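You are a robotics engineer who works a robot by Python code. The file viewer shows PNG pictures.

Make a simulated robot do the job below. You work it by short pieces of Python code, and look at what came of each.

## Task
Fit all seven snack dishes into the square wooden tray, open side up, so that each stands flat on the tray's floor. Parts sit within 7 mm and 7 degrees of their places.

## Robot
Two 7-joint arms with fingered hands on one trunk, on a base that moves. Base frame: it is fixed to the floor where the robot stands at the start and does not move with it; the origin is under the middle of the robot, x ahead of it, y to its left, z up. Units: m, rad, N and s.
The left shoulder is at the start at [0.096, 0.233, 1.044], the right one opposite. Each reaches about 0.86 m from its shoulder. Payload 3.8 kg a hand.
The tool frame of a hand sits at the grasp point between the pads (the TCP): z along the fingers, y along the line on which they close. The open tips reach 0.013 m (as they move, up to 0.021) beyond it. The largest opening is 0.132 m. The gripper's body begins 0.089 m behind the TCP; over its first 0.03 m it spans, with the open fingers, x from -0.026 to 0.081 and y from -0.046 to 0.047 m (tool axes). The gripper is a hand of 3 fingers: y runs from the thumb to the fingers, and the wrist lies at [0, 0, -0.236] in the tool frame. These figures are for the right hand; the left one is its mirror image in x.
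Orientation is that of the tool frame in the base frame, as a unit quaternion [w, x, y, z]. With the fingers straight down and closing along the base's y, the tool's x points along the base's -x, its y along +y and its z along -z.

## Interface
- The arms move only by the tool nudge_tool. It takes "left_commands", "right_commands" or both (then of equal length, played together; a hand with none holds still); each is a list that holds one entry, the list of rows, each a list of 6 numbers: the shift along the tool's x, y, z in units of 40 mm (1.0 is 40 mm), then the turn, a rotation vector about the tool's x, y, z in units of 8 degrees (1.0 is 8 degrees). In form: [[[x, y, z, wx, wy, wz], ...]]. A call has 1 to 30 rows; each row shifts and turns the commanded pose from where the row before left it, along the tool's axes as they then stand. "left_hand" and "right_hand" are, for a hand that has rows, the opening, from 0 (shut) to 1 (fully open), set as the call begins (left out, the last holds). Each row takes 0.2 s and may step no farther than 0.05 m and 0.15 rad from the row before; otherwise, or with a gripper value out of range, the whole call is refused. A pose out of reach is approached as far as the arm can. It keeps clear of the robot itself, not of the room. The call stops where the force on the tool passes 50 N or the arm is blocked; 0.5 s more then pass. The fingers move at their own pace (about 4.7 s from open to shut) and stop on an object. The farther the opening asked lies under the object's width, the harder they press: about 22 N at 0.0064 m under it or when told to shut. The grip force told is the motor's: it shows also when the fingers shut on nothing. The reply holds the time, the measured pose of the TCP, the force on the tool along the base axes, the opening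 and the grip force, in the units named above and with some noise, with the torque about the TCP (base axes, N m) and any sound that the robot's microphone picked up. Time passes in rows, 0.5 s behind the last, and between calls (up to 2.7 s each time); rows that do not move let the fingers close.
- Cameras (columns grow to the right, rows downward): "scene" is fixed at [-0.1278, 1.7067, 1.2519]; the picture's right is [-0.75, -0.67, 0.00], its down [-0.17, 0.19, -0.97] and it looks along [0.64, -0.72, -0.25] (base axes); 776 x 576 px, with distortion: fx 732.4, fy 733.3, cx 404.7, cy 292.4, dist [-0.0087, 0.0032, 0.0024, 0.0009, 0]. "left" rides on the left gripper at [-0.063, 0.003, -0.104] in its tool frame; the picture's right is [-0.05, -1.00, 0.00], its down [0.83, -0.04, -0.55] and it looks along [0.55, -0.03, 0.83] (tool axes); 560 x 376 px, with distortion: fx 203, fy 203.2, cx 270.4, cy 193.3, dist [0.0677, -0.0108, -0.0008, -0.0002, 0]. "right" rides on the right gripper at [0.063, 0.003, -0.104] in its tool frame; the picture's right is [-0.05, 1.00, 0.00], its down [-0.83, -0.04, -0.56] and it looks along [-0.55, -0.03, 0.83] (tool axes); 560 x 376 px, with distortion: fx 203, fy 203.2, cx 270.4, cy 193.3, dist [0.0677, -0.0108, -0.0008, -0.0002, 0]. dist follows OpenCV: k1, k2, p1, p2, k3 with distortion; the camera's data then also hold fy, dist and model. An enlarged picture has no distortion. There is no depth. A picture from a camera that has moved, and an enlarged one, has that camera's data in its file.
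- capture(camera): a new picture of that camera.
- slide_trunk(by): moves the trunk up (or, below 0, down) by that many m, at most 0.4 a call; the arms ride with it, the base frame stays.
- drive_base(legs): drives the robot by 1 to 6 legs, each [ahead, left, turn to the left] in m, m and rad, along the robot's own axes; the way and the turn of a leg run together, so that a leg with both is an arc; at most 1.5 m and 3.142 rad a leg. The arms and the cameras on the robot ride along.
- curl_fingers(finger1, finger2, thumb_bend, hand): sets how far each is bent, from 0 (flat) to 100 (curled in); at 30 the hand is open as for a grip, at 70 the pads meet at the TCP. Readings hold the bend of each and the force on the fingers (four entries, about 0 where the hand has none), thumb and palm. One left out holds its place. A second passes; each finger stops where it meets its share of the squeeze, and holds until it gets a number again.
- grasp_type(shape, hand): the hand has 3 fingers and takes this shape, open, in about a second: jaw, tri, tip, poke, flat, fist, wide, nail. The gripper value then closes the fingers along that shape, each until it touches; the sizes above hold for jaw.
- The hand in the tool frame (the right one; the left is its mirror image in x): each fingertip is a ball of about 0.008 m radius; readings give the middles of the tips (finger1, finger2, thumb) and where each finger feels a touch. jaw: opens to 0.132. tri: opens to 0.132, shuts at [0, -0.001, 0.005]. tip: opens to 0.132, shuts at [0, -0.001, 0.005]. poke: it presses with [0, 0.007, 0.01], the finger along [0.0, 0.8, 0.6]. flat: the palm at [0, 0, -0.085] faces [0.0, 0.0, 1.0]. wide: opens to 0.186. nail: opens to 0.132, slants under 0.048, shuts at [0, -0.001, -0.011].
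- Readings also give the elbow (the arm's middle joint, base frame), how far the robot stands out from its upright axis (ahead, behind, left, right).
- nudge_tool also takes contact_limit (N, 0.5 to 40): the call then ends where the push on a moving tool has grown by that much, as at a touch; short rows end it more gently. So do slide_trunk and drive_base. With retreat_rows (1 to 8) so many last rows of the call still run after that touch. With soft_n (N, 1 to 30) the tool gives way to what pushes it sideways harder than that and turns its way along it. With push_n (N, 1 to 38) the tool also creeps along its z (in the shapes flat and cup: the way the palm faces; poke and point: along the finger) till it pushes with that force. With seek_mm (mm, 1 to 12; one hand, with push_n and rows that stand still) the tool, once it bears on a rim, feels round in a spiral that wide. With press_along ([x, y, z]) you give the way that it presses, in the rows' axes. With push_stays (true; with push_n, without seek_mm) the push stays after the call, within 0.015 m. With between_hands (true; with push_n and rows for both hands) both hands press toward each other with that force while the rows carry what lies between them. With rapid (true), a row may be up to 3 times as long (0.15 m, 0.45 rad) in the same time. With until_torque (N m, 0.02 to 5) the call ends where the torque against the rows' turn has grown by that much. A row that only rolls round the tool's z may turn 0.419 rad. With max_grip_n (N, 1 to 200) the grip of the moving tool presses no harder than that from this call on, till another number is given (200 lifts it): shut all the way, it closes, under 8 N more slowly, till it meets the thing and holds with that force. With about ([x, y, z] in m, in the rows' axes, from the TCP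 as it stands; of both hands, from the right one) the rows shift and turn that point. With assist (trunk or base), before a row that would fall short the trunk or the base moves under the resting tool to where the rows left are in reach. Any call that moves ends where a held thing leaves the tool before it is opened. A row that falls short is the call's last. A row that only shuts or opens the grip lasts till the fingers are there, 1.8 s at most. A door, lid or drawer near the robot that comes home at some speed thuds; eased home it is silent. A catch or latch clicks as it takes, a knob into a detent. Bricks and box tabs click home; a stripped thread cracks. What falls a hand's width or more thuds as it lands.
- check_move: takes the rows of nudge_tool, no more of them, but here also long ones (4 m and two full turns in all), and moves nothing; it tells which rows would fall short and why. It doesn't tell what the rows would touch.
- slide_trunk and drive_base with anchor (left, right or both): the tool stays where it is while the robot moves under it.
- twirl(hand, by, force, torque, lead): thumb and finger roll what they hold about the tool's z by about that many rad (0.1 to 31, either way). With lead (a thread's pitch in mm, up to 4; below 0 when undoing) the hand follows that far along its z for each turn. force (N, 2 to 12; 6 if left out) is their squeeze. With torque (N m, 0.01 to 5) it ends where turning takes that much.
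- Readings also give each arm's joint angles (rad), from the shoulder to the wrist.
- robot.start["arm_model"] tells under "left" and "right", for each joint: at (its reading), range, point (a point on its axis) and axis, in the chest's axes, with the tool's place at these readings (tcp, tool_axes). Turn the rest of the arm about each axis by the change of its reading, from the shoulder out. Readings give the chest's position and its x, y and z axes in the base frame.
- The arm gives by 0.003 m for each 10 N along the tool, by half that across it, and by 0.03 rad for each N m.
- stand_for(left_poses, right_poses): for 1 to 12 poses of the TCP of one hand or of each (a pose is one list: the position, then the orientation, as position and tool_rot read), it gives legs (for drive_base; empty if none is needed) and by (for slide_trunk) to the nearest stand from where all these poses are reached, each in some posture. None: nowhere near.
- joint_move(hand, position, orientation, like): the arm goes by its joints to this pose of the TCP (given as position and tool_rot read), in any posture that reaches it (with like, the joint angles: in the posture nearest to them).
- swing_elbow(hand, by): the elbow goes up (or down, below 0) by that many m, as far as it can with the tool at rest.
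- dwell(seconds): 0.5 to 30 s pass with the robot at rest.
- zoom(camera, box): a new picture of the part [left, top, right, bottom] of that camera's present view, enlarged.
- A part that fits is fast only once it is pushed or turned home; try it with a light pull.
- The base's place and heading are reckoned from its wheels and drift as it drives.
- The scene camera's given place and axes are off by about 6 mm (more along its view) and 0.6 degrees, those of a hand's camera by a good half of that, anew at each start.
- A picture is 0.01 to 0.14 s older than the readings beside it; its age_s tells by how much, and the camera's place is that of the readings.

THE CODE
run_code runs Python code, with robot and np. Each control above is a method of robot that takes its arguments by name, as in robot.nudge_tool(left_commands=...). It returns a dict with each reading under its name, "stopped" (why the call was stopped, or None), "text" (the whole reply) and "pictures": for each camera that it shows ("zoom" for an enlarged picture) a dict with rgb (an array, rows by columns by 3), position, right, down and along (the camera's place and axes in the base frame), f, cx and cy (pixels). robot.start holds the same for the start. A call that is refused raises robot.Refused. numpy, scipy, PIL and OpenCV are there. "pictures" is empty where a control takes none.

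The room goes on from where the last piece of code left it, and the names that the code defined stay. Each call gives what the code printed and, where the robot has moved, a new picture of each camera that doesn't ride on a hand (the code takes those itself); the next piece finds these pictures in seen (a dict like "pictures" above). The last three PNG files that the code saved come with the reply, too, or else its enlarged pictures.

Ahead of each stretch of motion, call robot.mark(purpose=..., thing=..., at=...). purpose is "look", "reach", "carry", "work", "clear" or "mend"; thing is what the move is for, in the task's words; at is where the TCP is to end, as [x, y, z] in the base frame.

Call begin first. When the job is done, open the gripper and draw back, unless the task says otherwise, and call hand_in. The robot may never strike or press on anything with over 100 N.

Request:
begin()

```text
The code runs in /workdir/runs/start0.
time: 0.0
left_position: [0.5055, 0.1754, 1.0683]
left_tool_rot: [0.0, 0.0, 1.0, 0.0]
left_wrist_force: [-1.5, 0.4, -0.1]
left_ft_torque: [-0.01, 0.0, -0.01]
left_width: 0.132
left_gripper_force: 0.1
left_shape: jaw
left_bend: [30.0, 30.0, 30.0]
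left_finger forces: [0.0, 0.1, 0.0, 0.0, 0.0, 0.1]
left_fingertips: [[-0.0115, 0.0729, 0.0053], [0.0116, 0.074, 0.0049], [0.0005, -0.0755, 0.0037]]
left_joint angles: [2.367, 1.136, -1.119, 1.532, -1.197, 2.011, -0.518]
left_elbow: [0.3521, 0.3925, 1.1662]
right_position: [0.3552, -0.111, 1.0478]
right_tool_rot: [0.0, 0.0, 1.0, 0.0]
right_wrist_force: [-0.5, 0.3, -0.1]
right_ft_torque: [-0.01, 0.0, 0.02]
right_width: 0.1316
right_gripper_force: 0.2
right_shape: jaw
right_bend: [30.0, 30.0, 30.0]
right_finger forces: [0.0, 0.0, 0.0, 0.0, 0.0, 0.0]
right_fingertips: [[0.0125, 0.074, 0.0054], [-0.0123, 0.074, 0.0039], [-0.0006, -0.0741, 0.0044]]
right_joint angles: [2.244, 1.038, -0.773, 2.044, 2.166, -2.011, 0.152]
right_elbow: [0.3697, -0.3724, 1.1415]
trunk travel left (down, up): [-0.333, 0.149]
robot x, y, heading: [0.0004, 0.0022, -0.002]
stands out: [0.592, 0.281, 0.464, 0.447]
chest position: [0.0498, -0.0005, 1.0314]
chest axes: [[0.8625, 0.0, -0.5061], [0.0, 1.0, 0.0], [0.5061, 0.0, 0.8625]]
at 0 s; pictures: scene
```

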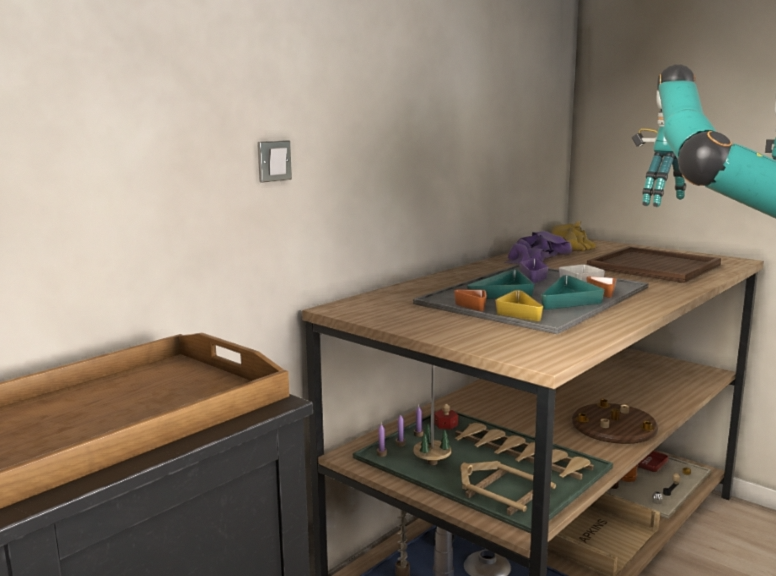

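```python
from PIL import Image
import cv2, json
print(robot.start.keys())
def save(p,name,scale=1):
    im=Image.fromarray(p['rgb'])
    if scale!=1: im=im.resize((int(im.width*scale),int(im.height*scale)),Image.LANCZOS)
    im.save(name)
z=robot.zoom(camera='scene',box=[400,200,780,360])
print(z['text'])
Z0=z['pictures']['zoom']
print({k:(v if k!='rgb' else v.shape) for k,v in Z0.items()})
save(Z0,'z0.png')
L0=robot.capture(camera='left')['pictures']['left']
R0=robot.capture(camera='right')['pictures']['right']
print({k:(v if k!='rgb' else v.shape) for k,v in L0.items()})
save(L0,'l0.png',2);save(R0,'r0.png',2)
```

```text
dict_keys(['stopped', 'text', 'time', 'left_position', 'left_tool_rot', 'left_wrist_force', 'left_ft_torque', 'left_width', 'left_gripper_force', 'left_shape', 'left_bend', 'left_finger forces', 'left_fingertips', 'left_joint angles', 'left_elbow', 'right_position', 'right_tool_rot', 'right_wrist_force', 'right_ft_torque', 'right_width', 'right_gripper_force', 'right_shape', 'right_bend', 'right_finger forces', 'right_fingertips', 'right_joint angles', 'right_elbow', 'trunk travel left (down, up)', 'robot x, y, heading', 'stands out', 'chest position', 'chest axes', 'pictures', 'arm_model'])
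Traceback (most recent call last):
  File "code1", line 9, in <module>
    z=robot.zoom(camera='scene',box=[400,200,780,360])
Refused: 780 is not a number from 0 to 776
at 0 s; pictures: none, as the robot has not moved
```

```python
z=robot.zoom(camera='scene',box=[400,200,776,360])
print(z['text'])
Z0=z['pictures']['zoom']
print({k:(v if k!='rgb' else v.shape) for k,v in Z0.items()})
save(Z0,'z0.png')
L0=robot.capture(camera='left')['pictures']['left']
R0=robot.capture(camera='right')['pictures']['right']
print({k:(v if k!='rgb' else v.shape) for k,v in L0.items()})
save(L0,'l0.png',2);save(R0,'r0.png',2)
```

```text
2.06 times; it has an f, cx and cy of its own
{'position': array([-0.1278,  1.7067,  1.2519]), 'right': array([-0.7461, -0.6659,  0.    ]), 'down': array([-0.1682,  0.1884, -0.9676]), 'along': array([ 0.6443, -0.7219, -0.2526]), 'f': 1509.5, 'cx': 9.6, 'cy': 314.6, 'age_s': 0.05, 'rgb': (577, 776, 3)}
{'position': array([0.5682, 0.1795, 1.1723]), 'right': array([ 0.0522, -0.9986,  0.0011]), 'down': array([-0.8304, -0.0428,  0.5554]), 'along': array([-0.5546, -0.0299, -0.8316]), 'f': 203.0, 'cx': 270.4, 'cy': 193.3, 'fy': 203.2, 'dist': array([ 0.0677, -0.0108, -0.0008, -0.0002,  0.    ]), 'model': 'radial', 'age_s': 0.043, 'rgb': (376, 560, 3)}
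at 0 s; pictures: z0.png, l0.png, r0.png
```

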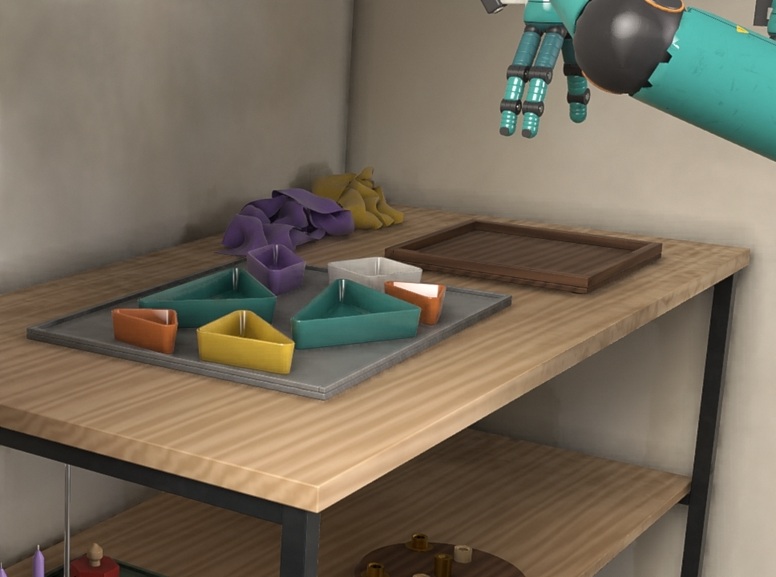

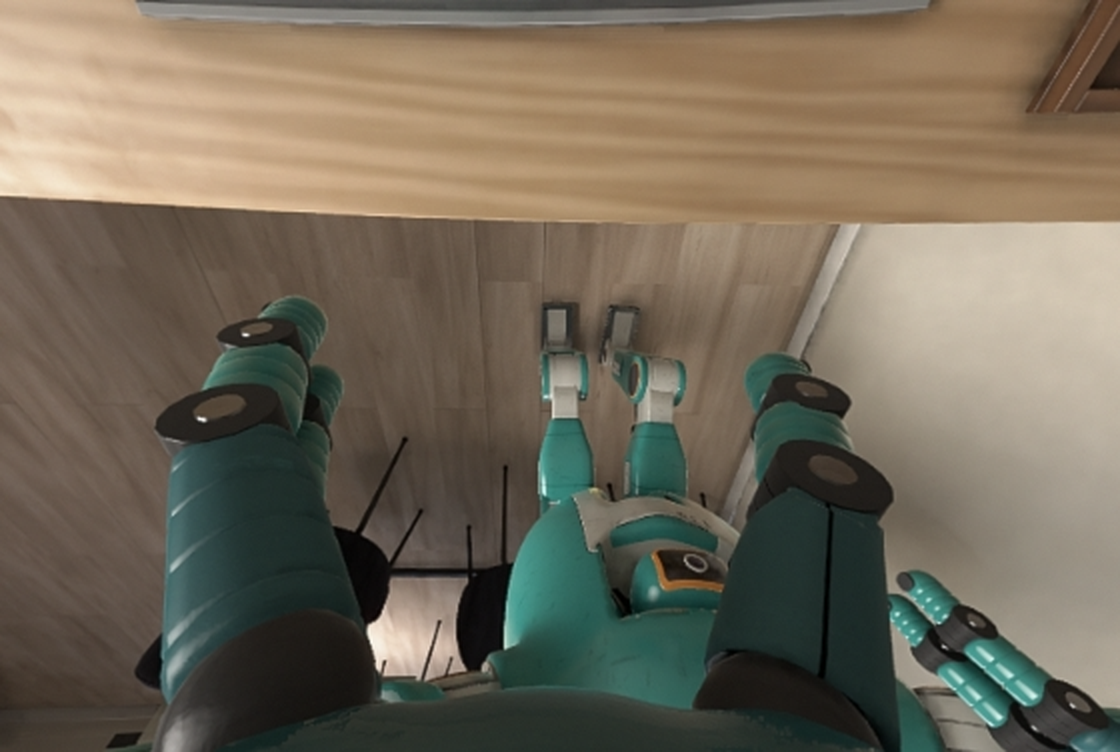

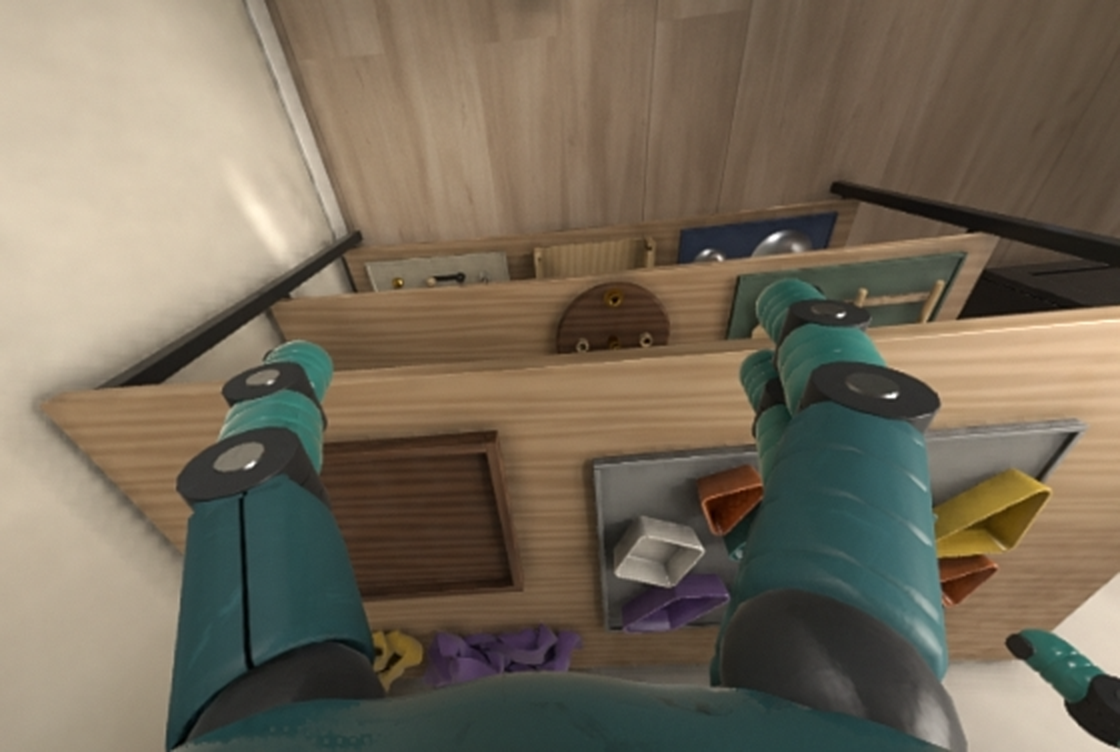

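```python
def zoom(cam,box):
    z=robot.zoom(camera=cam,box=box); return z['pictures']['zoom']
Z1=zoom('scene',[440,245,560,335]); save(Z1,'z1.png',1.5)
Z2=zoom('scene',[510,235,630,325]); save(Z2,'z2.png',1.5)
Z3=zoom('scene',[580,210,730,320]); save(Z3,'z3.png',1.5)
for Z in (Z1,Z2,Z3): print({k:(v if k!='rgb' else v.shape) for k,v in Z.items()})
print(robot.start['arm_model'])
```

```text
{'position': array([-0.1278,  1.7067,  1.2519]), 'right': array([-0.7461, -0.6659,  0.    ]), 'down': array([-0.1682,  0.1884, -0.9676]), 'along': array([ 0.6443, -0.7219, -0.2526]), 'f': 4699.5, 'cx': -223.7, 'cy': 304.2, 'age_s': 0.05, 'rgb': (577, 776, 3)}
{'position': array([-0.1278,  1.7067,  1.2519]), 'right': array([-0.7461, -0.6659,  0.    ]), 'down': array([-0.1682,  0.1884, -0.9676]), 'along': array([ 0.6443, -0.7219, -0.2526]), 'f': 4695.1, 'cx': -671.8, 'cy': 368.8, 'age_s': 0.05, 'rgb': (577, 776, 3)}
{'position': array([-0.1278,  1.7067,  1.2519]), 'right': array([-0.7461, -0.6659,  0.    ]), 'down': array([-0.1682,  0.1884, -0.9676]), 'along': array([ 0.6443, -0.7219, -0.2526]), 'f': 3779.6, 'cx': -904.5, 'cy': 431.4, 'age_s': 0.05, 'rgb': (577, 776, 3)}
{'left': {'at': [2.36649, 1.13603, -1.11858, 1.53292, -1.19712, 2.00992, -0.51889], 'range': [[-1.15192, 2.96706], [-0.40143, 2.56563], [-2.56563, 2.56563], [0.03491, 2.51327], [-2.86234, 2.86234], [-2.00713, 2.00713], [-3.00197, 3.00197]], 'point': [[0.02, 0.1739, 0.0], [0.0343, 0.2326, 0.0334], [0.0796, 0.2874, 0.0989], [0.1901, 0.3916, 0.2685], [0.2202, 0.3345, 0.3444], [0.2551, 0.1756, 0.4648], [0.283, 0.1756, 0.4174]], 'axis': [[0.0, -0.9553, -0.2955], [-0.7144, -0.2068, 0.6685], [-0.4691, -0.5673, -0.6768], [0.8695, -0.1624, -0.4666], [-0.1725, 0.7853, -0.5946], [0.7483, 0.497, 0.4393], [-0.5064, 0.0003, 0.8623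]], 'slides': [False, False, False, False, False, False, False], 'tcp': [0.3748, 0.1755, 0.261], 'tool_axes': [[-0.8623, -0.0012, -0.5064], [-0.0009, 1.0, -0.0009], [0.5064, -0.0003, -0.8623]]}, 'right': {'at': [2.24362, 1.03812, -0.77388, 2.04361, 2.16665, -2.0101, 0.15132], 'range': [[-1.15192, 2.96706], [-0.40143, 2.56563], [-2.56563, 2.56563], [0.03491, 2.51327], [-2.86234, 2.86234], [-2.00713, 2.00713], [-3.00197, 3.00197]], 'point': [[0.02, -0.1739, 0.0], [0.036, -0.2331, 0.0316], [0.0919, -0.2821, 0.0935], [0.2201, -0.3744, 0.2573], [0.2026, -0.2925, 0.3114], [0.1353, -0.1114, 0.3717], [0.1631, -0.1114, 0.3243]], 'axis': [[0.0, -0.9553, 0.2955], [0.6233, -0.2311, -0.7471], [0.5785, -0.5066, 0.6393], [-0.812, -0.4325, 0.392], [-0.3328, 0.8947, 0.2978], [0.8526, 0.1505, 0.5005], [0.5062, 0.0001, -0.8624]], 'slides': [False, False, False, False, False, False, False], 'tcp': [0.2549, -0.1114, 0.1679], 'tool_axes': [[-0.8624, 0.0003, -0.5062], [0.0002, 1.0, 0.0002], [0.5062, 0.0001, -0.8624]]}}
at 0 s; pictures: z1.png, z2.png, z3.png
```

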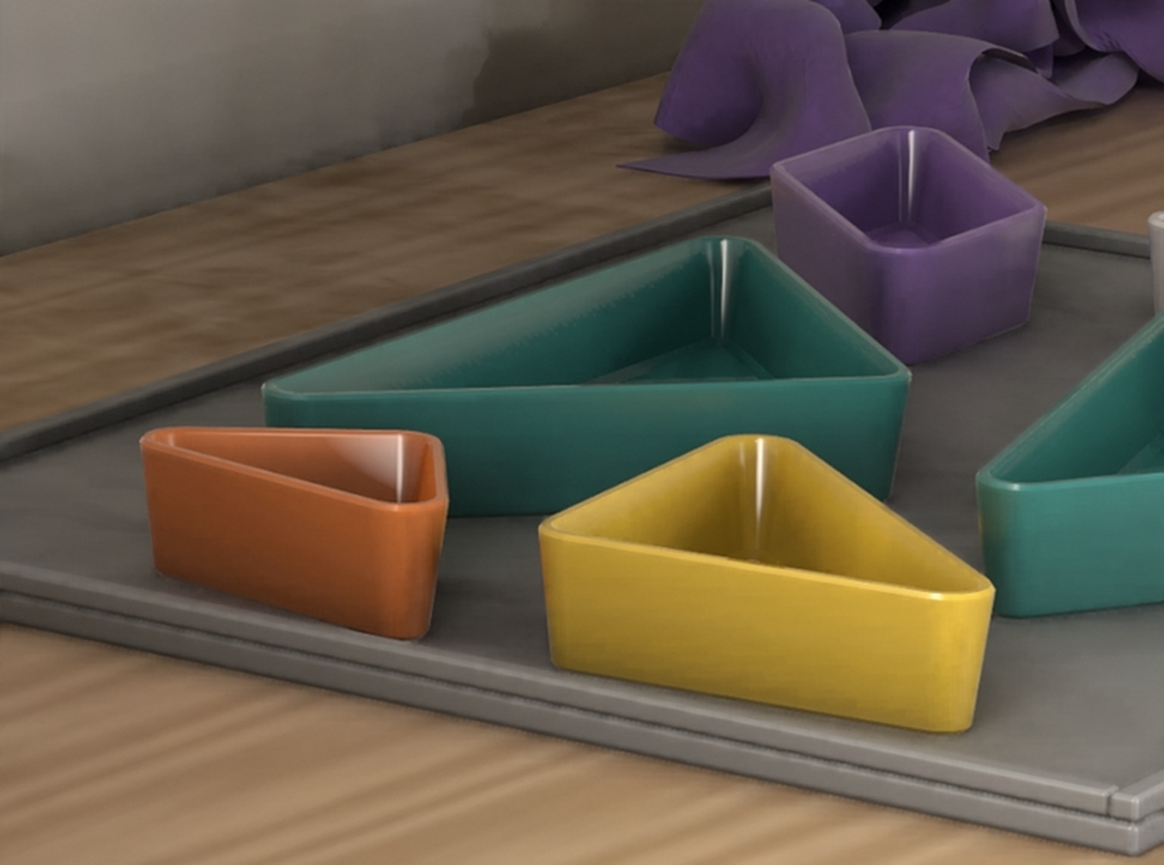

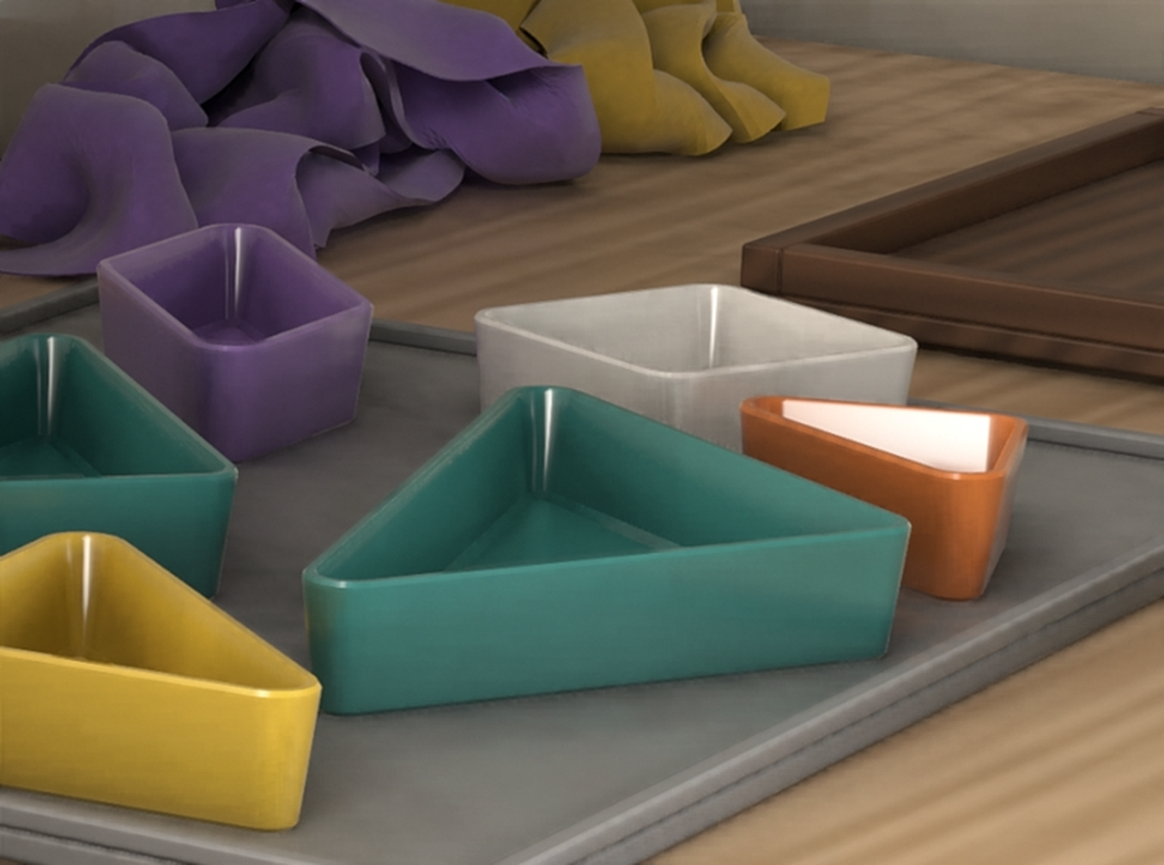

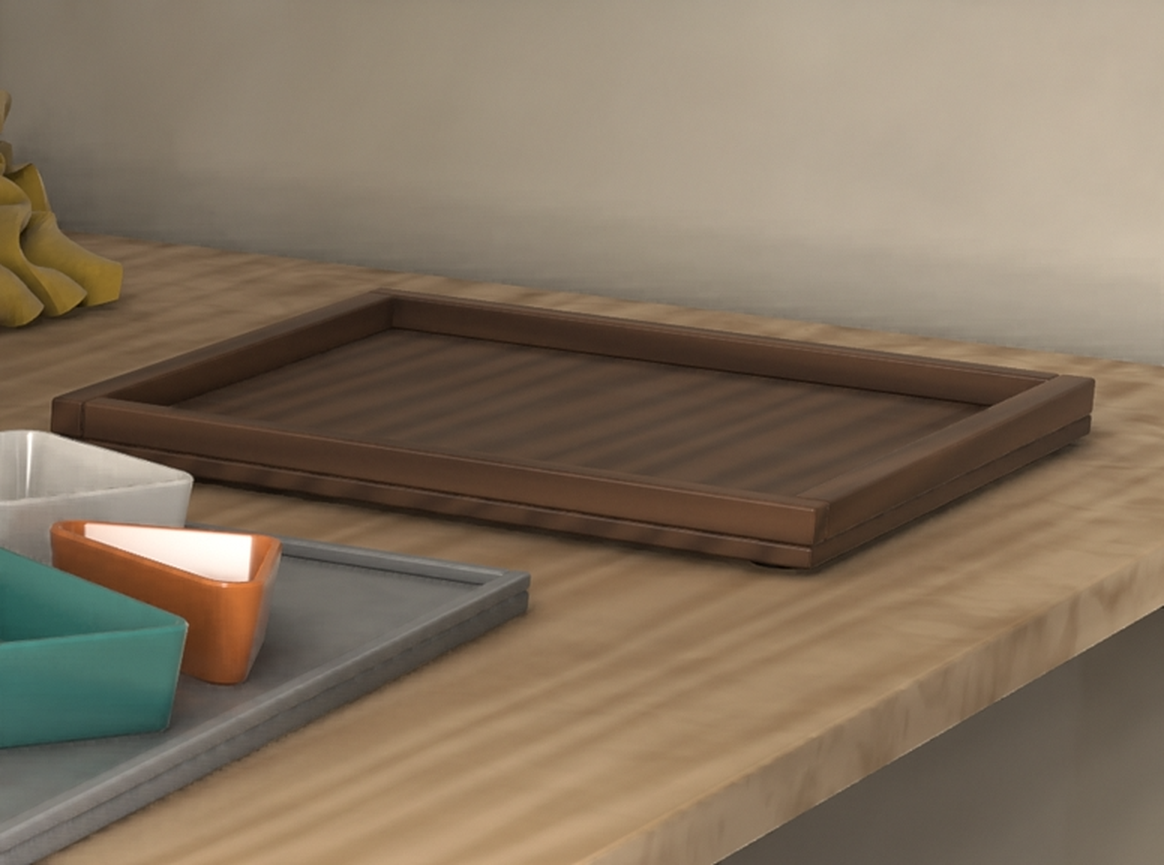

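```python
RZ1=zoom('right',[140,200,290,310]); save(RZ1,'rz1.png',2)
RZ2=zoom('right',[275,215,415,325]); save(RZ2,'rz2.png',2)
RZ3=zoom('right',[420,200,560,310]); save(RZ3,'rz3.png',2)
for Z in (RZ1,RZ2,RZ3): print({k:(v if k!='rgb' else v.shape) for k,v in Z.items()})
```

```text
{'position': array([ 0.2911, -0.1081,  1.1519]), 'right': array([ 0.0527,  0.9986, -0.0016]), 'down': array([ 0.8306, -0.043 ,  0.5552]), 'along': array([ 0.5543, -0.0306, -0.8318]), 'f': 707.2, 'cx': 467.2, 'cy': -22.9, 'age_s': 0.04, 'rgb': (375, 560, 3)}
{'position': array([ 0.2911, -0.1081,  1.1519]), 'right': array([ 0.0527,  0.9986, -0.0016]), 'down': array([ 0.8306, -0.043 ,  0.5552]), 'along': array([ 0.5543, -0.0306, -0.8318]), 'f': 709.8, 'cx': 26.6, 'cy': -73.8, 'age_s': 0.04, 'rgb': (375, 560, 3)}
{'position': array([ 0.2911, -0.1081,  1.1519]), 'right': array([ 0.0527,  0.9986, -0.0016]), 'down': array([ 0.8306, -0.043 ,  0.5552]), 'along': array([ 0.5543, -0.0306, -0.8318]), 'f': 724.6, 'cx': -421.2, 'cy': -22.9, 'age_s': 0.04, 'rgb': (375, 560, 3)}
at 0 s; pictures: rz1.png, rz2.png, rz3.png
```

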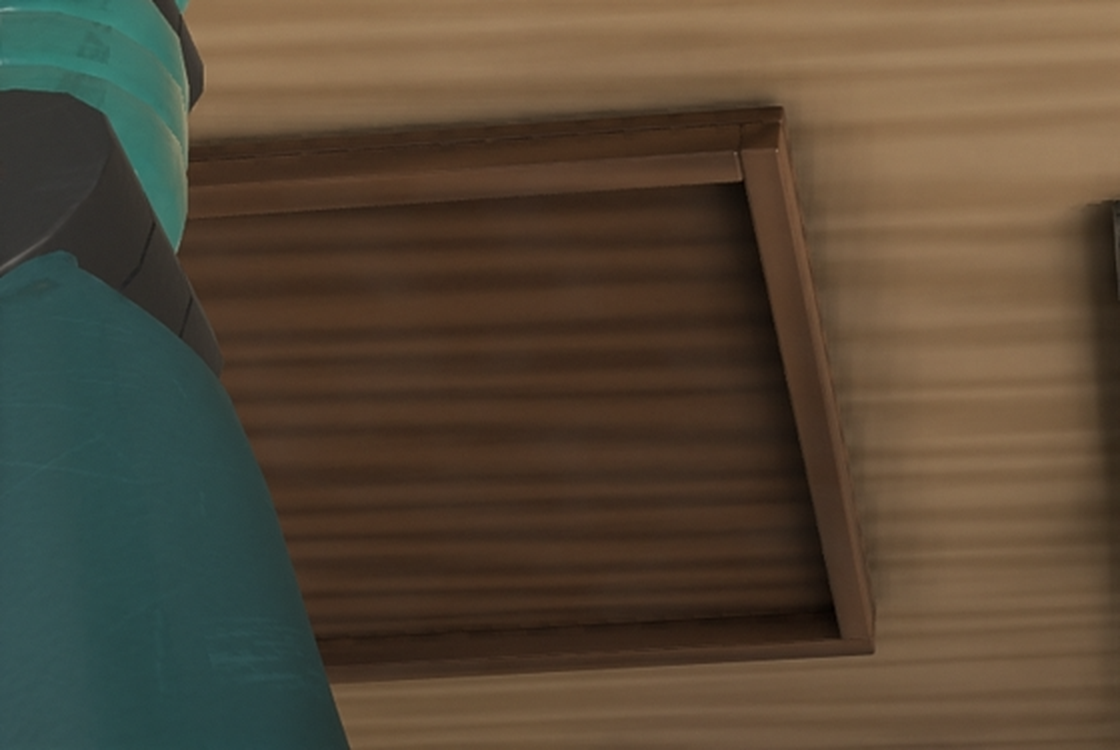

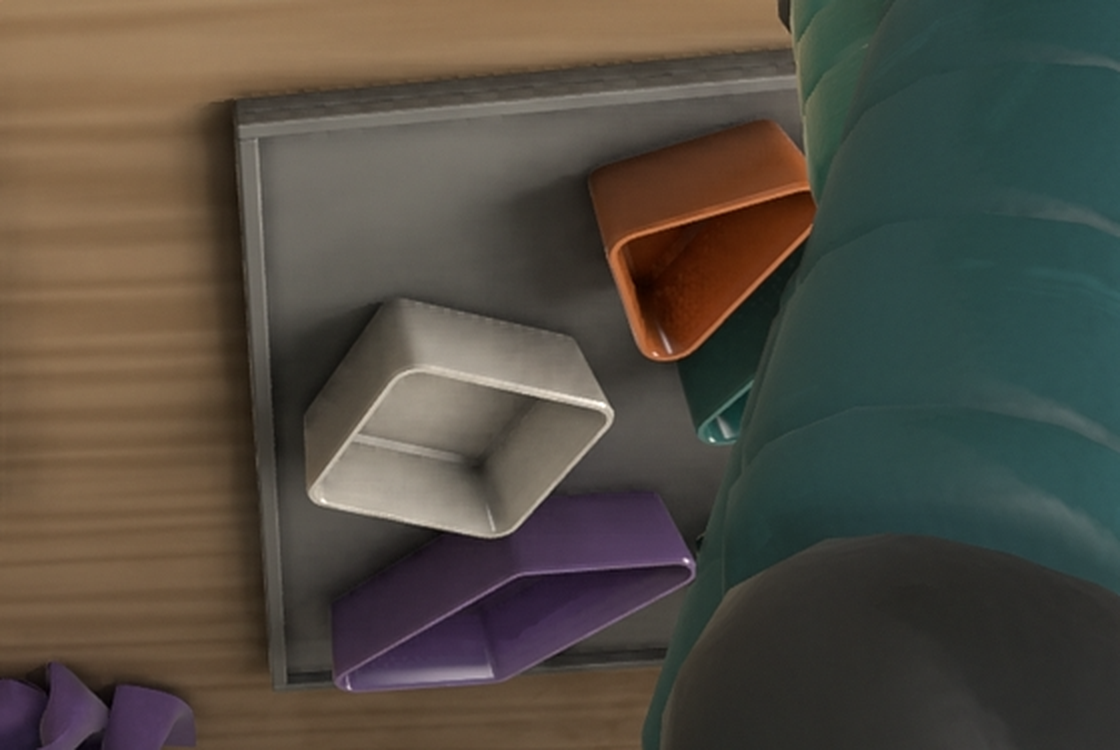

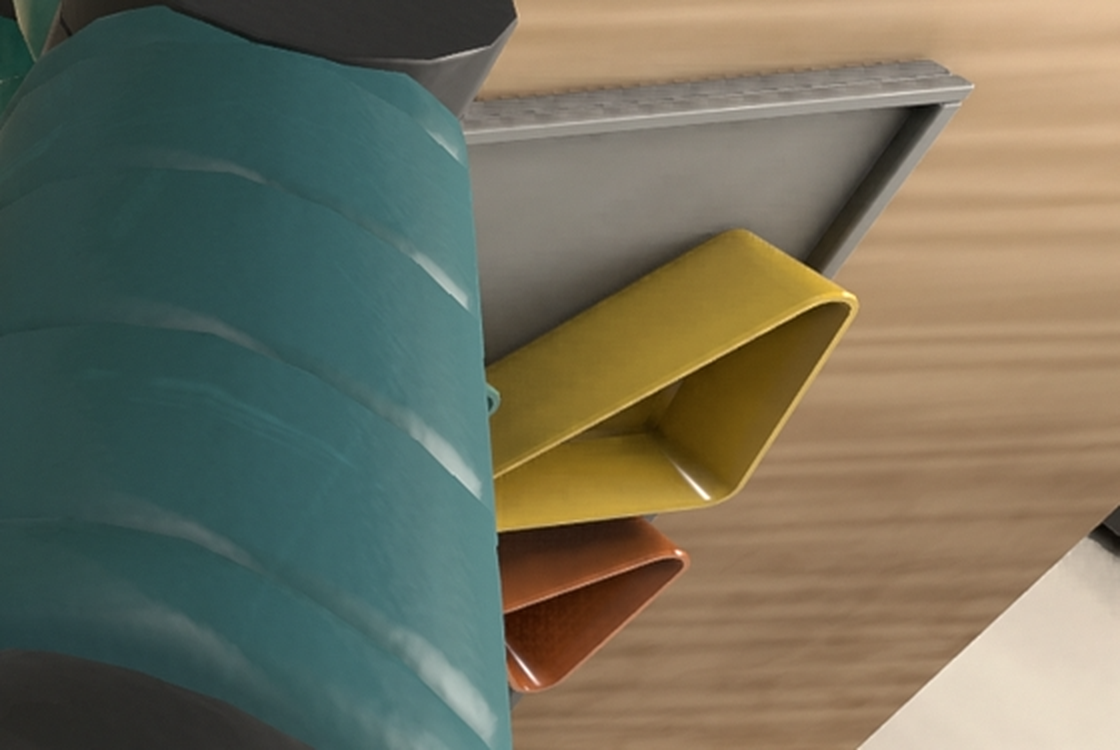

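```python
np.set_printoptions(precision=4,suppress=True,linewidth=160)
from scipy.spatial.transform import Rotation as Rot
from scipy.optimize import least_squares
def camR(p):
    R=np.stack([p['right'],p['down'],p['along']],1)
    u,s,vt=np.linalg.svd(R); return u@vt
def ray(p,uv,scale=1):
    u=(uv[0]+0.5)/scale-0.5; v=(uv[1]+0.5)/scale-0.5
    if 'dist' in p:
        K=np.array([[p['f'],0,p['cx']],[0,p['fy'],p['cy']],[0,0,1]])
        x,y=cv2.undistortPoints(np.array([[[u,v]]],float),K,np.array(p['dist']))[0,0]
    else:
        x=(u-p['cx'])/p['f']; y=(v-p['cy'])/p.get('fy',p['f'])
    d=camR(p)@np.array([x,y,1]); return np.array(p['position']),d/np.linalg.norm(d)
def proj(p,X):
    X=np.atleast_2d(X); c=(X-p['position'])@camR(p)
    x=c[:,0]/c[:,2]; y=c[:,1]/c[:,2]
    if 'dist' in p:
        k1,k2,p1,p2,k3=p['dist']; r2=x*x+y*y; k=1+k1*r2+k2*r2*r2+k3*r2**3
        x,y=x*k+2*p1*x*y+p2*(r2+2*x*x), y*k+p1*(r2+2*y*y)+2*p2*x*y
    return np.stack([p['f']*x+p['cx'],p.get('fy',p['f'])*y+p['cy']],1)
def tri(*rays):
    A=np.zeros((3,3));b=np.zeros(3)
    for o,d in rays:
        M=np.eye(3)-np.outer(d,d);A+=M;b+=M@o
    X=np.linalg.solve(A,b)
    return X,[round(float(np.linalg.norm(np.cross(X-o,d))),4) for o,d in rays]
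def onz(p,uv,z,scale=1):
    o,d=ray(p,uv,scale); return o+d*(z-o[2])/d[2]
print('tray near-left top',tri(ray(Z3,(815,507),1.5),ray(RZ1,(778,150),2)))
print('tray far-left top',tri(ray(Z3,(52,399),1.5),ray(RZ1,(873,653),2)))
print('tray near-left bottom',tri(ray(Z3,(812,568),1.5),ray(RZ1,(781,106),2), ray(L0,(1027,112),2)))
print('grey near-right top',tri(ray(Z3,(529,574),1.5),ray(RZ2,(238,125),2)))
print('grey near-left top',tri(ray(Z1,(1137,800),1.5),ray(RZ3,(973,87),2)))
print('white corners')
print(tri(ray(Z2,(916,345),1.5),ray(RZ2,(405,368),2)))
print(tri(ray(Z2,(675,376),1.5),ray(RZ2,(613,412),2)))
print(tri(ray(Z2,(476,316),1.5),ray(RZ2,(503,538),2)))
print(tri(ray(Z2,(714,285),1.5),ray(RZ2,(308,497),2)))
print('yellow',tri(ray(Z1,(994,590),1.5),ray(RZ3,(850,294),2)))
```

```text
tray near-left top (array([ 0.5732, -0.1731,  0.8189]), [0.0079, 0.0079])
tray far-left top (array([ 0.8505, -0.1645,  0.8191]), [0.0075, 0.0075])
tray near-left bottom (array([ 0.5741, -0.1745,  0.7968]), [0.0087, 0.0079, 0.0012])
grey near-right top (array([ 0.6242, -0.0663,  0.8066]), [0.007, 0.007])
grey near-left top (array([0.5958, 0.4276, 0.8042]), [0.0033, 0.0033])
white corners
(array([ 0.717 , -0.0093,  0.8346]), [0.0066, 0.0066])
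(array([0.7463, 0.0673, 0.8347]), [0.0063, 0.0063])
(array([0.8231, 0.0373, 0.835 ]), [0.0069, 0.0069])
(array([ 0.7927, -0.0394,  0.835 ]), [0.0064, 0.0064])
yellow (array([0.652 , 0.3956, 0.8338]), [0.0036, 0.0036])
at 0 s; pictures: none, as the robot has not moved
```

```python
def adj(p,e):
    # e: 3 translation (camera axes), 3 rotation (camera axes)
    q=dict(p); R=camR(p); q['position']=np.array(p['position'])+R@e[:3]
    R2=R@Rot.from_rotvec(e[3:]).as_matrix()
    q['right'],q['down'],q['along']=R2[:,0],R2[:,1],R2[:,2]; return q
S0=robot.start['pictures']['scene']
obs=[[('s',Z3,(815,507),1.5),('r',RZ1,(778,150),2)],
[('s',Z3,(52,399),1.5),('r',RZ1,(873,653),2)],
[('s',Z3,(812,568),1.5),('r',RZ1,(781,106),2),('l',L0,(1027,112),2)],
[('s',Z3,(529,574),1.5),('r',RZ2,(238,125),2)],
[('s',Z3,(528,612),1.5),('r',RZ2,(236,100),2),('l',L0,(928,9),2)],
[('s',Z1,(1137,800),1.5),('r',RZ3,(973,87),2)],
[('s',Z1,(1135,852),1.5),('r',RZ3,(932,60),2),('l',L0,(142,17),2)],
[('s',Z2,(916,345),1.5),('r',RZ2,(405,368),2)],
[('s',Z2,(675,376),1.5),('r',RZ2,(613,412),2)],
[('s',Z2,(476,316),1.5),('r',RZ2,(503,538),2)],
[('s',Z2,(714,285),1.5),('r',RZ2,(308,497),2)],
[('s',Z1,(994,590),1.5),('r',RZ3,(850,294),2)],
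[('s',Z0,(751,250),1),('r',R0,(40,397),2)],
]
X0=np.array([tri(*[ray(p,uv,s) for c,p,uv,s in o])[0] for o in obs])
def res(v):
    E={'s':v[:6],'r':v[6:12],'l':v[12:18]}; X=v[18:].reshape(-1,3); r=[]
    for o,x in zip(obs,X):
        for c,p,uv,s in o:
            r+=list((proj(adj(p,E[c]),x)[0]-((np.array(uv)+.5)/s-.5))/(2.0 if c=='s' and p is not Z0 else 1.0))
    r+=list(v[:3]/0.006)+list(v[3:6]/0.008)+list(v[6:9]/0.003)+list(v[9:12]/0.005)+list(v[12:15]/0.003)+list(v[15:18]/0.005)
    return np.array(r)
s=least_squares(res,np.r_[np.zeros(18),X0.ravel()],x_scale=0.001)
print(s.cost,s.x[:18].reshape(3,6));print(s.x[18:].reshape(-1,3))
ES=s.x[:6];ER=s.x[6:12];EL=s.x[12:18]
zr=s.x[18:].reshape(-1,3)[7:12,2].mean();print(zr)
pk={'tealB':(Z1,[(262,388),(725,236),(911,374)]),'orangeB':(Z1,[(140,435),(425,432),(425,506)]),'yellow':(Z1,[(540,527),(757,434),(990,595)]),
'purple':(Z1,[(771,167),(912,126),(1046,210),(900,254)]),'tealA':(Z2,[(308,582),(545,386),(911,523)]),'orangeA':(Z2,[(743,400),(1026,420),(975,479)]),'white':(Z2,[(916,345),(675,376),(476,316),(714,285)])}
C0={}
for k,(p,pts) in pk.items():
    P=np.array([onz(adj(p,ES),uv,zr,1.5) for uv in pts]);C0[k]=P
    print(k,P[:,:2].round(4).tolist(),np.linalg.norm(P-np.roll(P,-1,0),axis=1))
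zt=s.x[18:].reshape(-1,3)[:2,2].mean()
P=np.array([onz(adj(Z3,ES),uv,zt,1.5) for uv in [(815,507),(52,399),(380,289),(1094,378)]]);print(P,np.linalg.norm(P-np.roll(P,-1,0),axis=1))
print('table',[onz(adj(S0,ES),uv,0.79) for uv in [(555,379),(303,311),(763,261)]])
```

```text
20.847828319099182 [[ 0.0007 -0.0014  0.0003  0.0067 -0.0042 -0.0033]
 [ 0.      0.0003 -0.003  -0.0023  0.0084  0.0059]
 [-0.     -0.0029  0.0017 -0.0015  0.0052  0.0047]]
[[ 0.5752 -0.168   0.8307]
 [ 0.8551 -0.1608  0.8288]
 [ 0.5749 -0.1682  0.8092]
 [ 0.6268 -0.0622  0.8175]
 [ 0.6268 -0.0626  0.8063]
 [ 0.5981  0.4323  0.8152]
 [ 0.5976  0.4321  0.8032]
 [ 0.7207 -0.0054  0.8447]
 [ 0.7502  0.0713  0.8449]
 [ 0.8274  0.0414  0.8452]
 [ 0.797  -0.0356  0.8449]
 [ 0.6545  0.4005  0.8446]
 [ 0.5058 -0.5986  0.8092]]
0.8448656407461584
tealB [[0.886, 0.361], [0.8994, 0.1389], [0.7767, 0.2408]] [0.2225 0.1595 0.1625]
orangeB [[0.8787, 0.4185], [0.8303, 0.3701], [0.7889, 0.427]] [0.0684 0.0703 0.0902]
yellow [[0.7585, 0.4247], [0.7707, 0.3181], [0.652, 0.406]] [0.1073 0.1477 0.1081]
purple [[0.9404, 0.0544], [0.9424, -0.0219], [0.8532, 0.0516], [0.8526, 0.126]] [0.0763 0.1156 0.0744 0.1133]
tealA [[0.7049, 0.3241], [0.7688, 0.1056], [0.6284, 0.177]] [0.2276 0.1575 0.1659]
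orangeA [[0.7227, 0.0853], [0.6582, 0.0569], [0.638, 0.1249]] [0.0705 0.071  0.0936]
white [[0.7207, -0.0053], [0.7497, 0.072], [0.8264, 0.0425], [0.7985, -0.038]] [0.0826 0.0822 0.0851 0.0844]
[[ 0.5766 -0.1719  0.8298]
 [ 0.8547 -0.1593  0.8298]
 [ 0.8643 -0.4482  0.8298]
 [ 0.5853 -0.4598  0.8298]] [0.2783 0.289  0.2792 0.2879]
table [array([0.4855, 0.6296, 0.79  ]), array([1.1501, 0.6412, 0.79  ]), array([ 0.5389, -0.7048,  0.79  ])]
at 0 s; pictures: none, as the robot has not moved
```

```python
LZ=zoom('left',[220,130,400,300]); save(LZ,'a.png',2)
SZ=zoom('scene',[600,100,750,220]); save(SZ,'b.png',1.5)
print('feet',onz(L0,(560,303),0,2),onz(L0,(624,306),0,2))
print('wall',onz(L0,(836,226),0,2),onz(L0,(725,505),0,2),onz(R0,(268,5),0,2),onz(R0,(347,228),0,2))
print('legs',onz(R0,(358,238),0,2),onz(R0,(835,188),0,2))
print('table edge',[onz(adj(L0,EL),uv,0.803,2) for uv in [(5,197),(560,221),(1115,223)]])
dn=[0,0,1,0]
P=[[0.893,0.25,0.84],[0.834,0.423,0.84],[0.705,0.415,0.84],[0.896,0.09,0.84],[0.59,-0.315,0.84],[0.847,-0.304,0.84],[0.725,-0.44,0.84]]
print(robot.stand_for(left_poses=[p+dn for p in P]))
print(robot.stand_for(right_poses=[p+dn for p in P]))
```

```text
feet [0.0961 0.0966 0.    ] [ 0.0959 -0.099   0.    ]
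wall [ 0.3414 -0.6206  0.    ] [-0.771  -0.6681  0.    ] [ 0.1072 -0.6518  0.    ] [ 0.5256 -0.6391 -0.    ]
legs [ 0.5515 -0.6184  0.    ] [0.5029 0.611  0.    ]
table edge [array([0.4812, 0.5859, 0.803 ]), array([0.494, 0.157, 0.803]), array([ 0.5047, -0.2911,  0.803 ])]
{'stopped': None, 'text': 'legs: [[0.225, 0.0, 0.0], [0.0, 0.0, -1.047]]\nby: 0.0', 'legs': [[0.225, 0.0, 0.0], [0.0, 0.0, -1.047]], 'by': 0.0, 'pictures': {}}
{'stopped': None, 'text': 'legs: [[0.225, 0.075, 0.0], [0.0, 0.0, 1.047]]\nby: 0.0', 'legs': [[0.225, 0.075, 0.0], [0.0, 0.0, 1.047]], 'by': 0.0, 'pictures': {}}
at 0 s; pictures: scene, a.png, b.png
```

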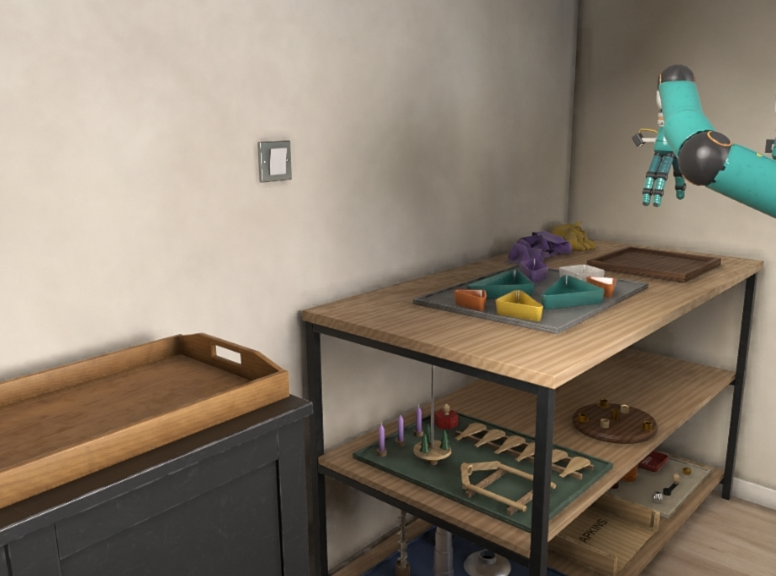

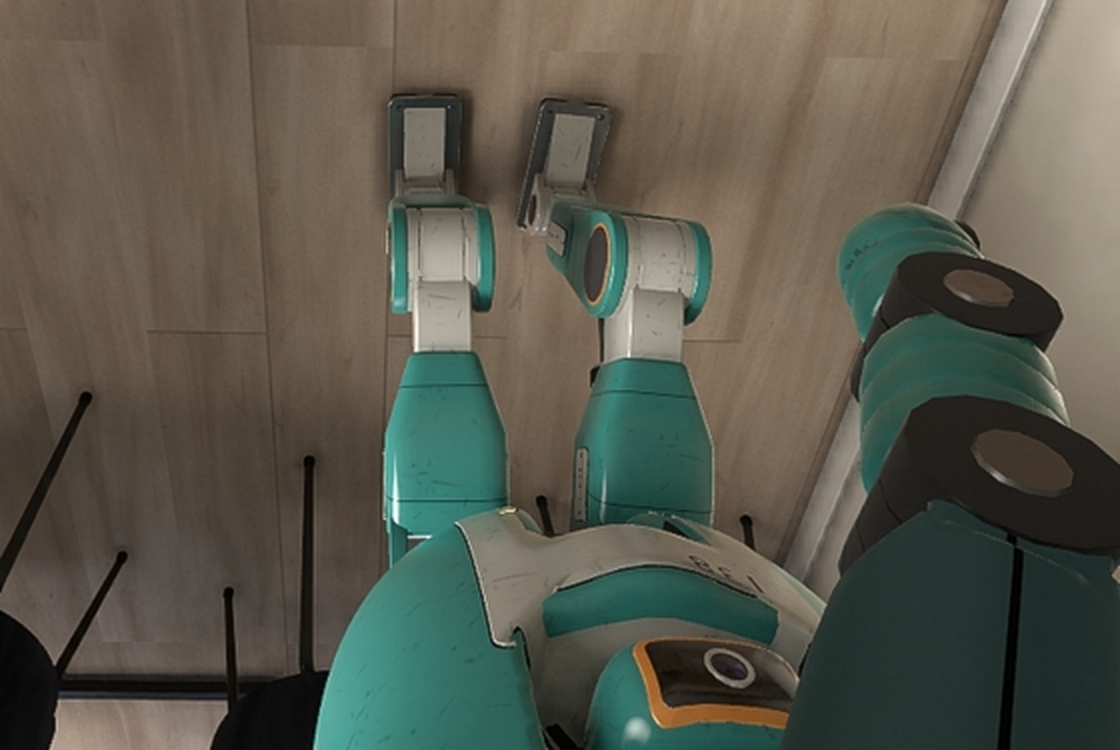

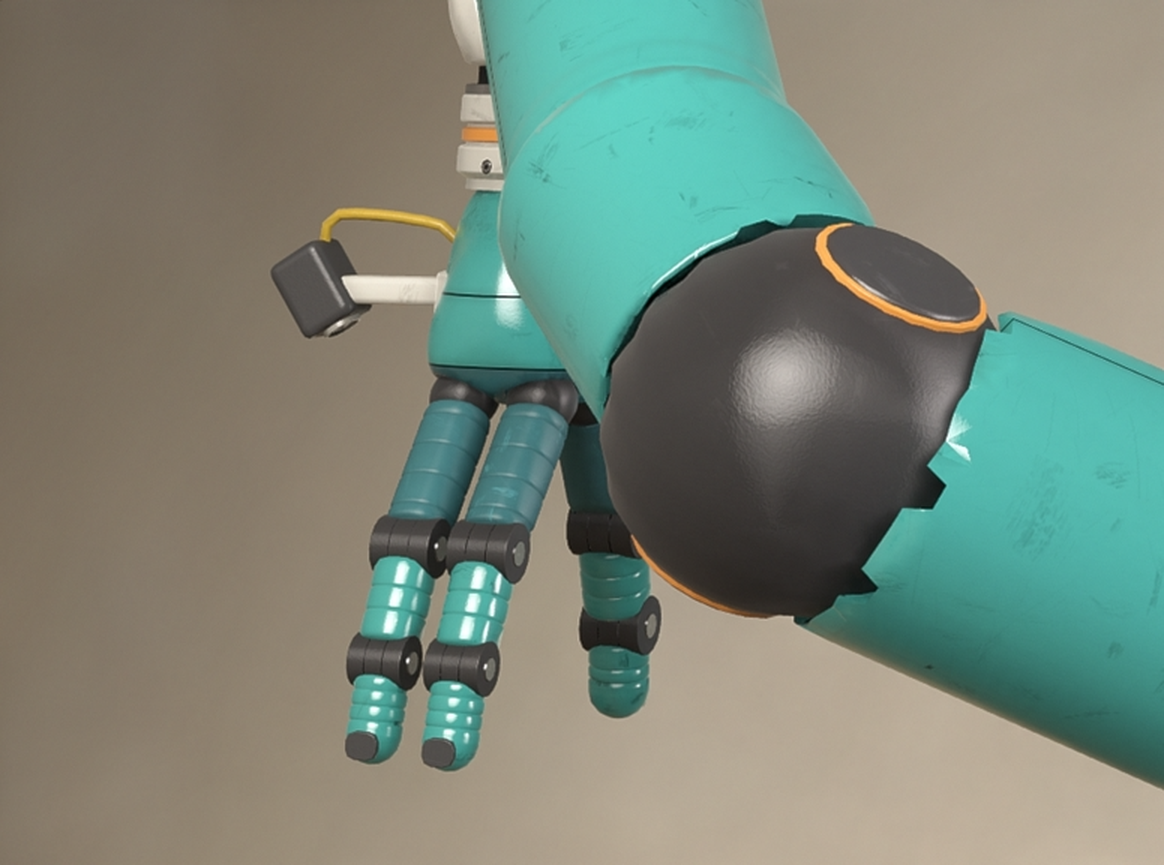

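```python
import time
print('knee',[onz(LZ,(665,222),z,2) for z in (0.35,0.42,0.5)])
BASE={'scene':(732.4,404.7,292.4,776,576),'right':(203,270.4,193.3,560,376),'left':(203,270.4,193.3,560,376)}
def shot(cam,box=None,k=3):
    f0,cx0,cy0,W,H=BASE[cam]
    if box is None: box=[0,0,W,H]
    box=[max(0,box[0]),max(0,box[1]),min(W,box[2]),min(H,box[3])]
    tw,th=W/k,H/k
    nx=max(1,int(np.ceil((box[2]-box[0]-tw)/(tw*0.9)))+1); ny=max(1,int(np.ceil((box[3]-box[1]-th)/(th*0.9)))+1)
    xs=np.linspace(box[0],box[2]-tw,nx) if nx>1 else [np.clip((box[0]+box[2]-tw)/2,0,W-tw)]
    ys=np.linspace(box[1],box[3]-th,ny) if ny>1 else [np.clip((box[1]+box[3]-th)/2,0,H-th)]
    F=f0*k; cx=(cx0-box[0])*k; cy=(cy0-box[1])*k; w=int((box[2]-box[0])*k); h=int((box[3]-box[1])*k)
    acc=np.zeros((h,w,3),np.float32); wt=np.zeros((h,w),np.float32)
    for y in ys:
        for x in xs:
            p=zoom(cam,[float(x),float(y),float(min(W,x+tw)),float(min(H,y+th))])
            s=F/p['f']; M=np.array([[s,0,cx-s*p['cx']],[0,s,cy-s*p['cy']]])
            hh,ww=p['rgb'].shape[:2]
            m=np.minimum.outer(np.minimum(np.arange(hh),np.arange(hh)[::-1]),np.minimum(np.arange(ww),np.arange(ww)[::-1])).clip(0,12).astype(np.float32)
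            mw=cv2.warpAffine(m,M,(w,h))
            acc+=cv2.warpAffine(p['rgb'].astype(np.float32),M,(w,h),flags=cv2.INTER_CUBIC,borderMode=cv2.BORDER_REPLICATE)*mw[...,None]; wt+=mw
    q={kk:p[kk] for kk in ('position','right','down','along')}
    q.update(f=F,cx=cx,cy=cy,cam=cam,rgb=(acc/np.maximum(wt,1e-6)[...,None]).clip(0,255).astype(np.uint8),valid=wt>0)
    return q
t=time.time()
SM0=shot('scene',[410,235,730,340],5); print(time.time()-t)
RM0=shot('right',[140,195,560,330],4); print(time.time()-t)
LM0=shot('left',[40,0,560,80],4)
save(SM0,'a.png');save(RM0,'b.png');save(LM0,'c.png')
```

```text
knee [array([ 0.1089, -0.1328,  0.35  ]), array([ 0.148 , -0.1062,  0.42  ]), array([ 0.1927, -0.0758,  0.5   ])]
7.276127099990845
16.50108289718628
at 0 s; pictures: a.png, b.png
```

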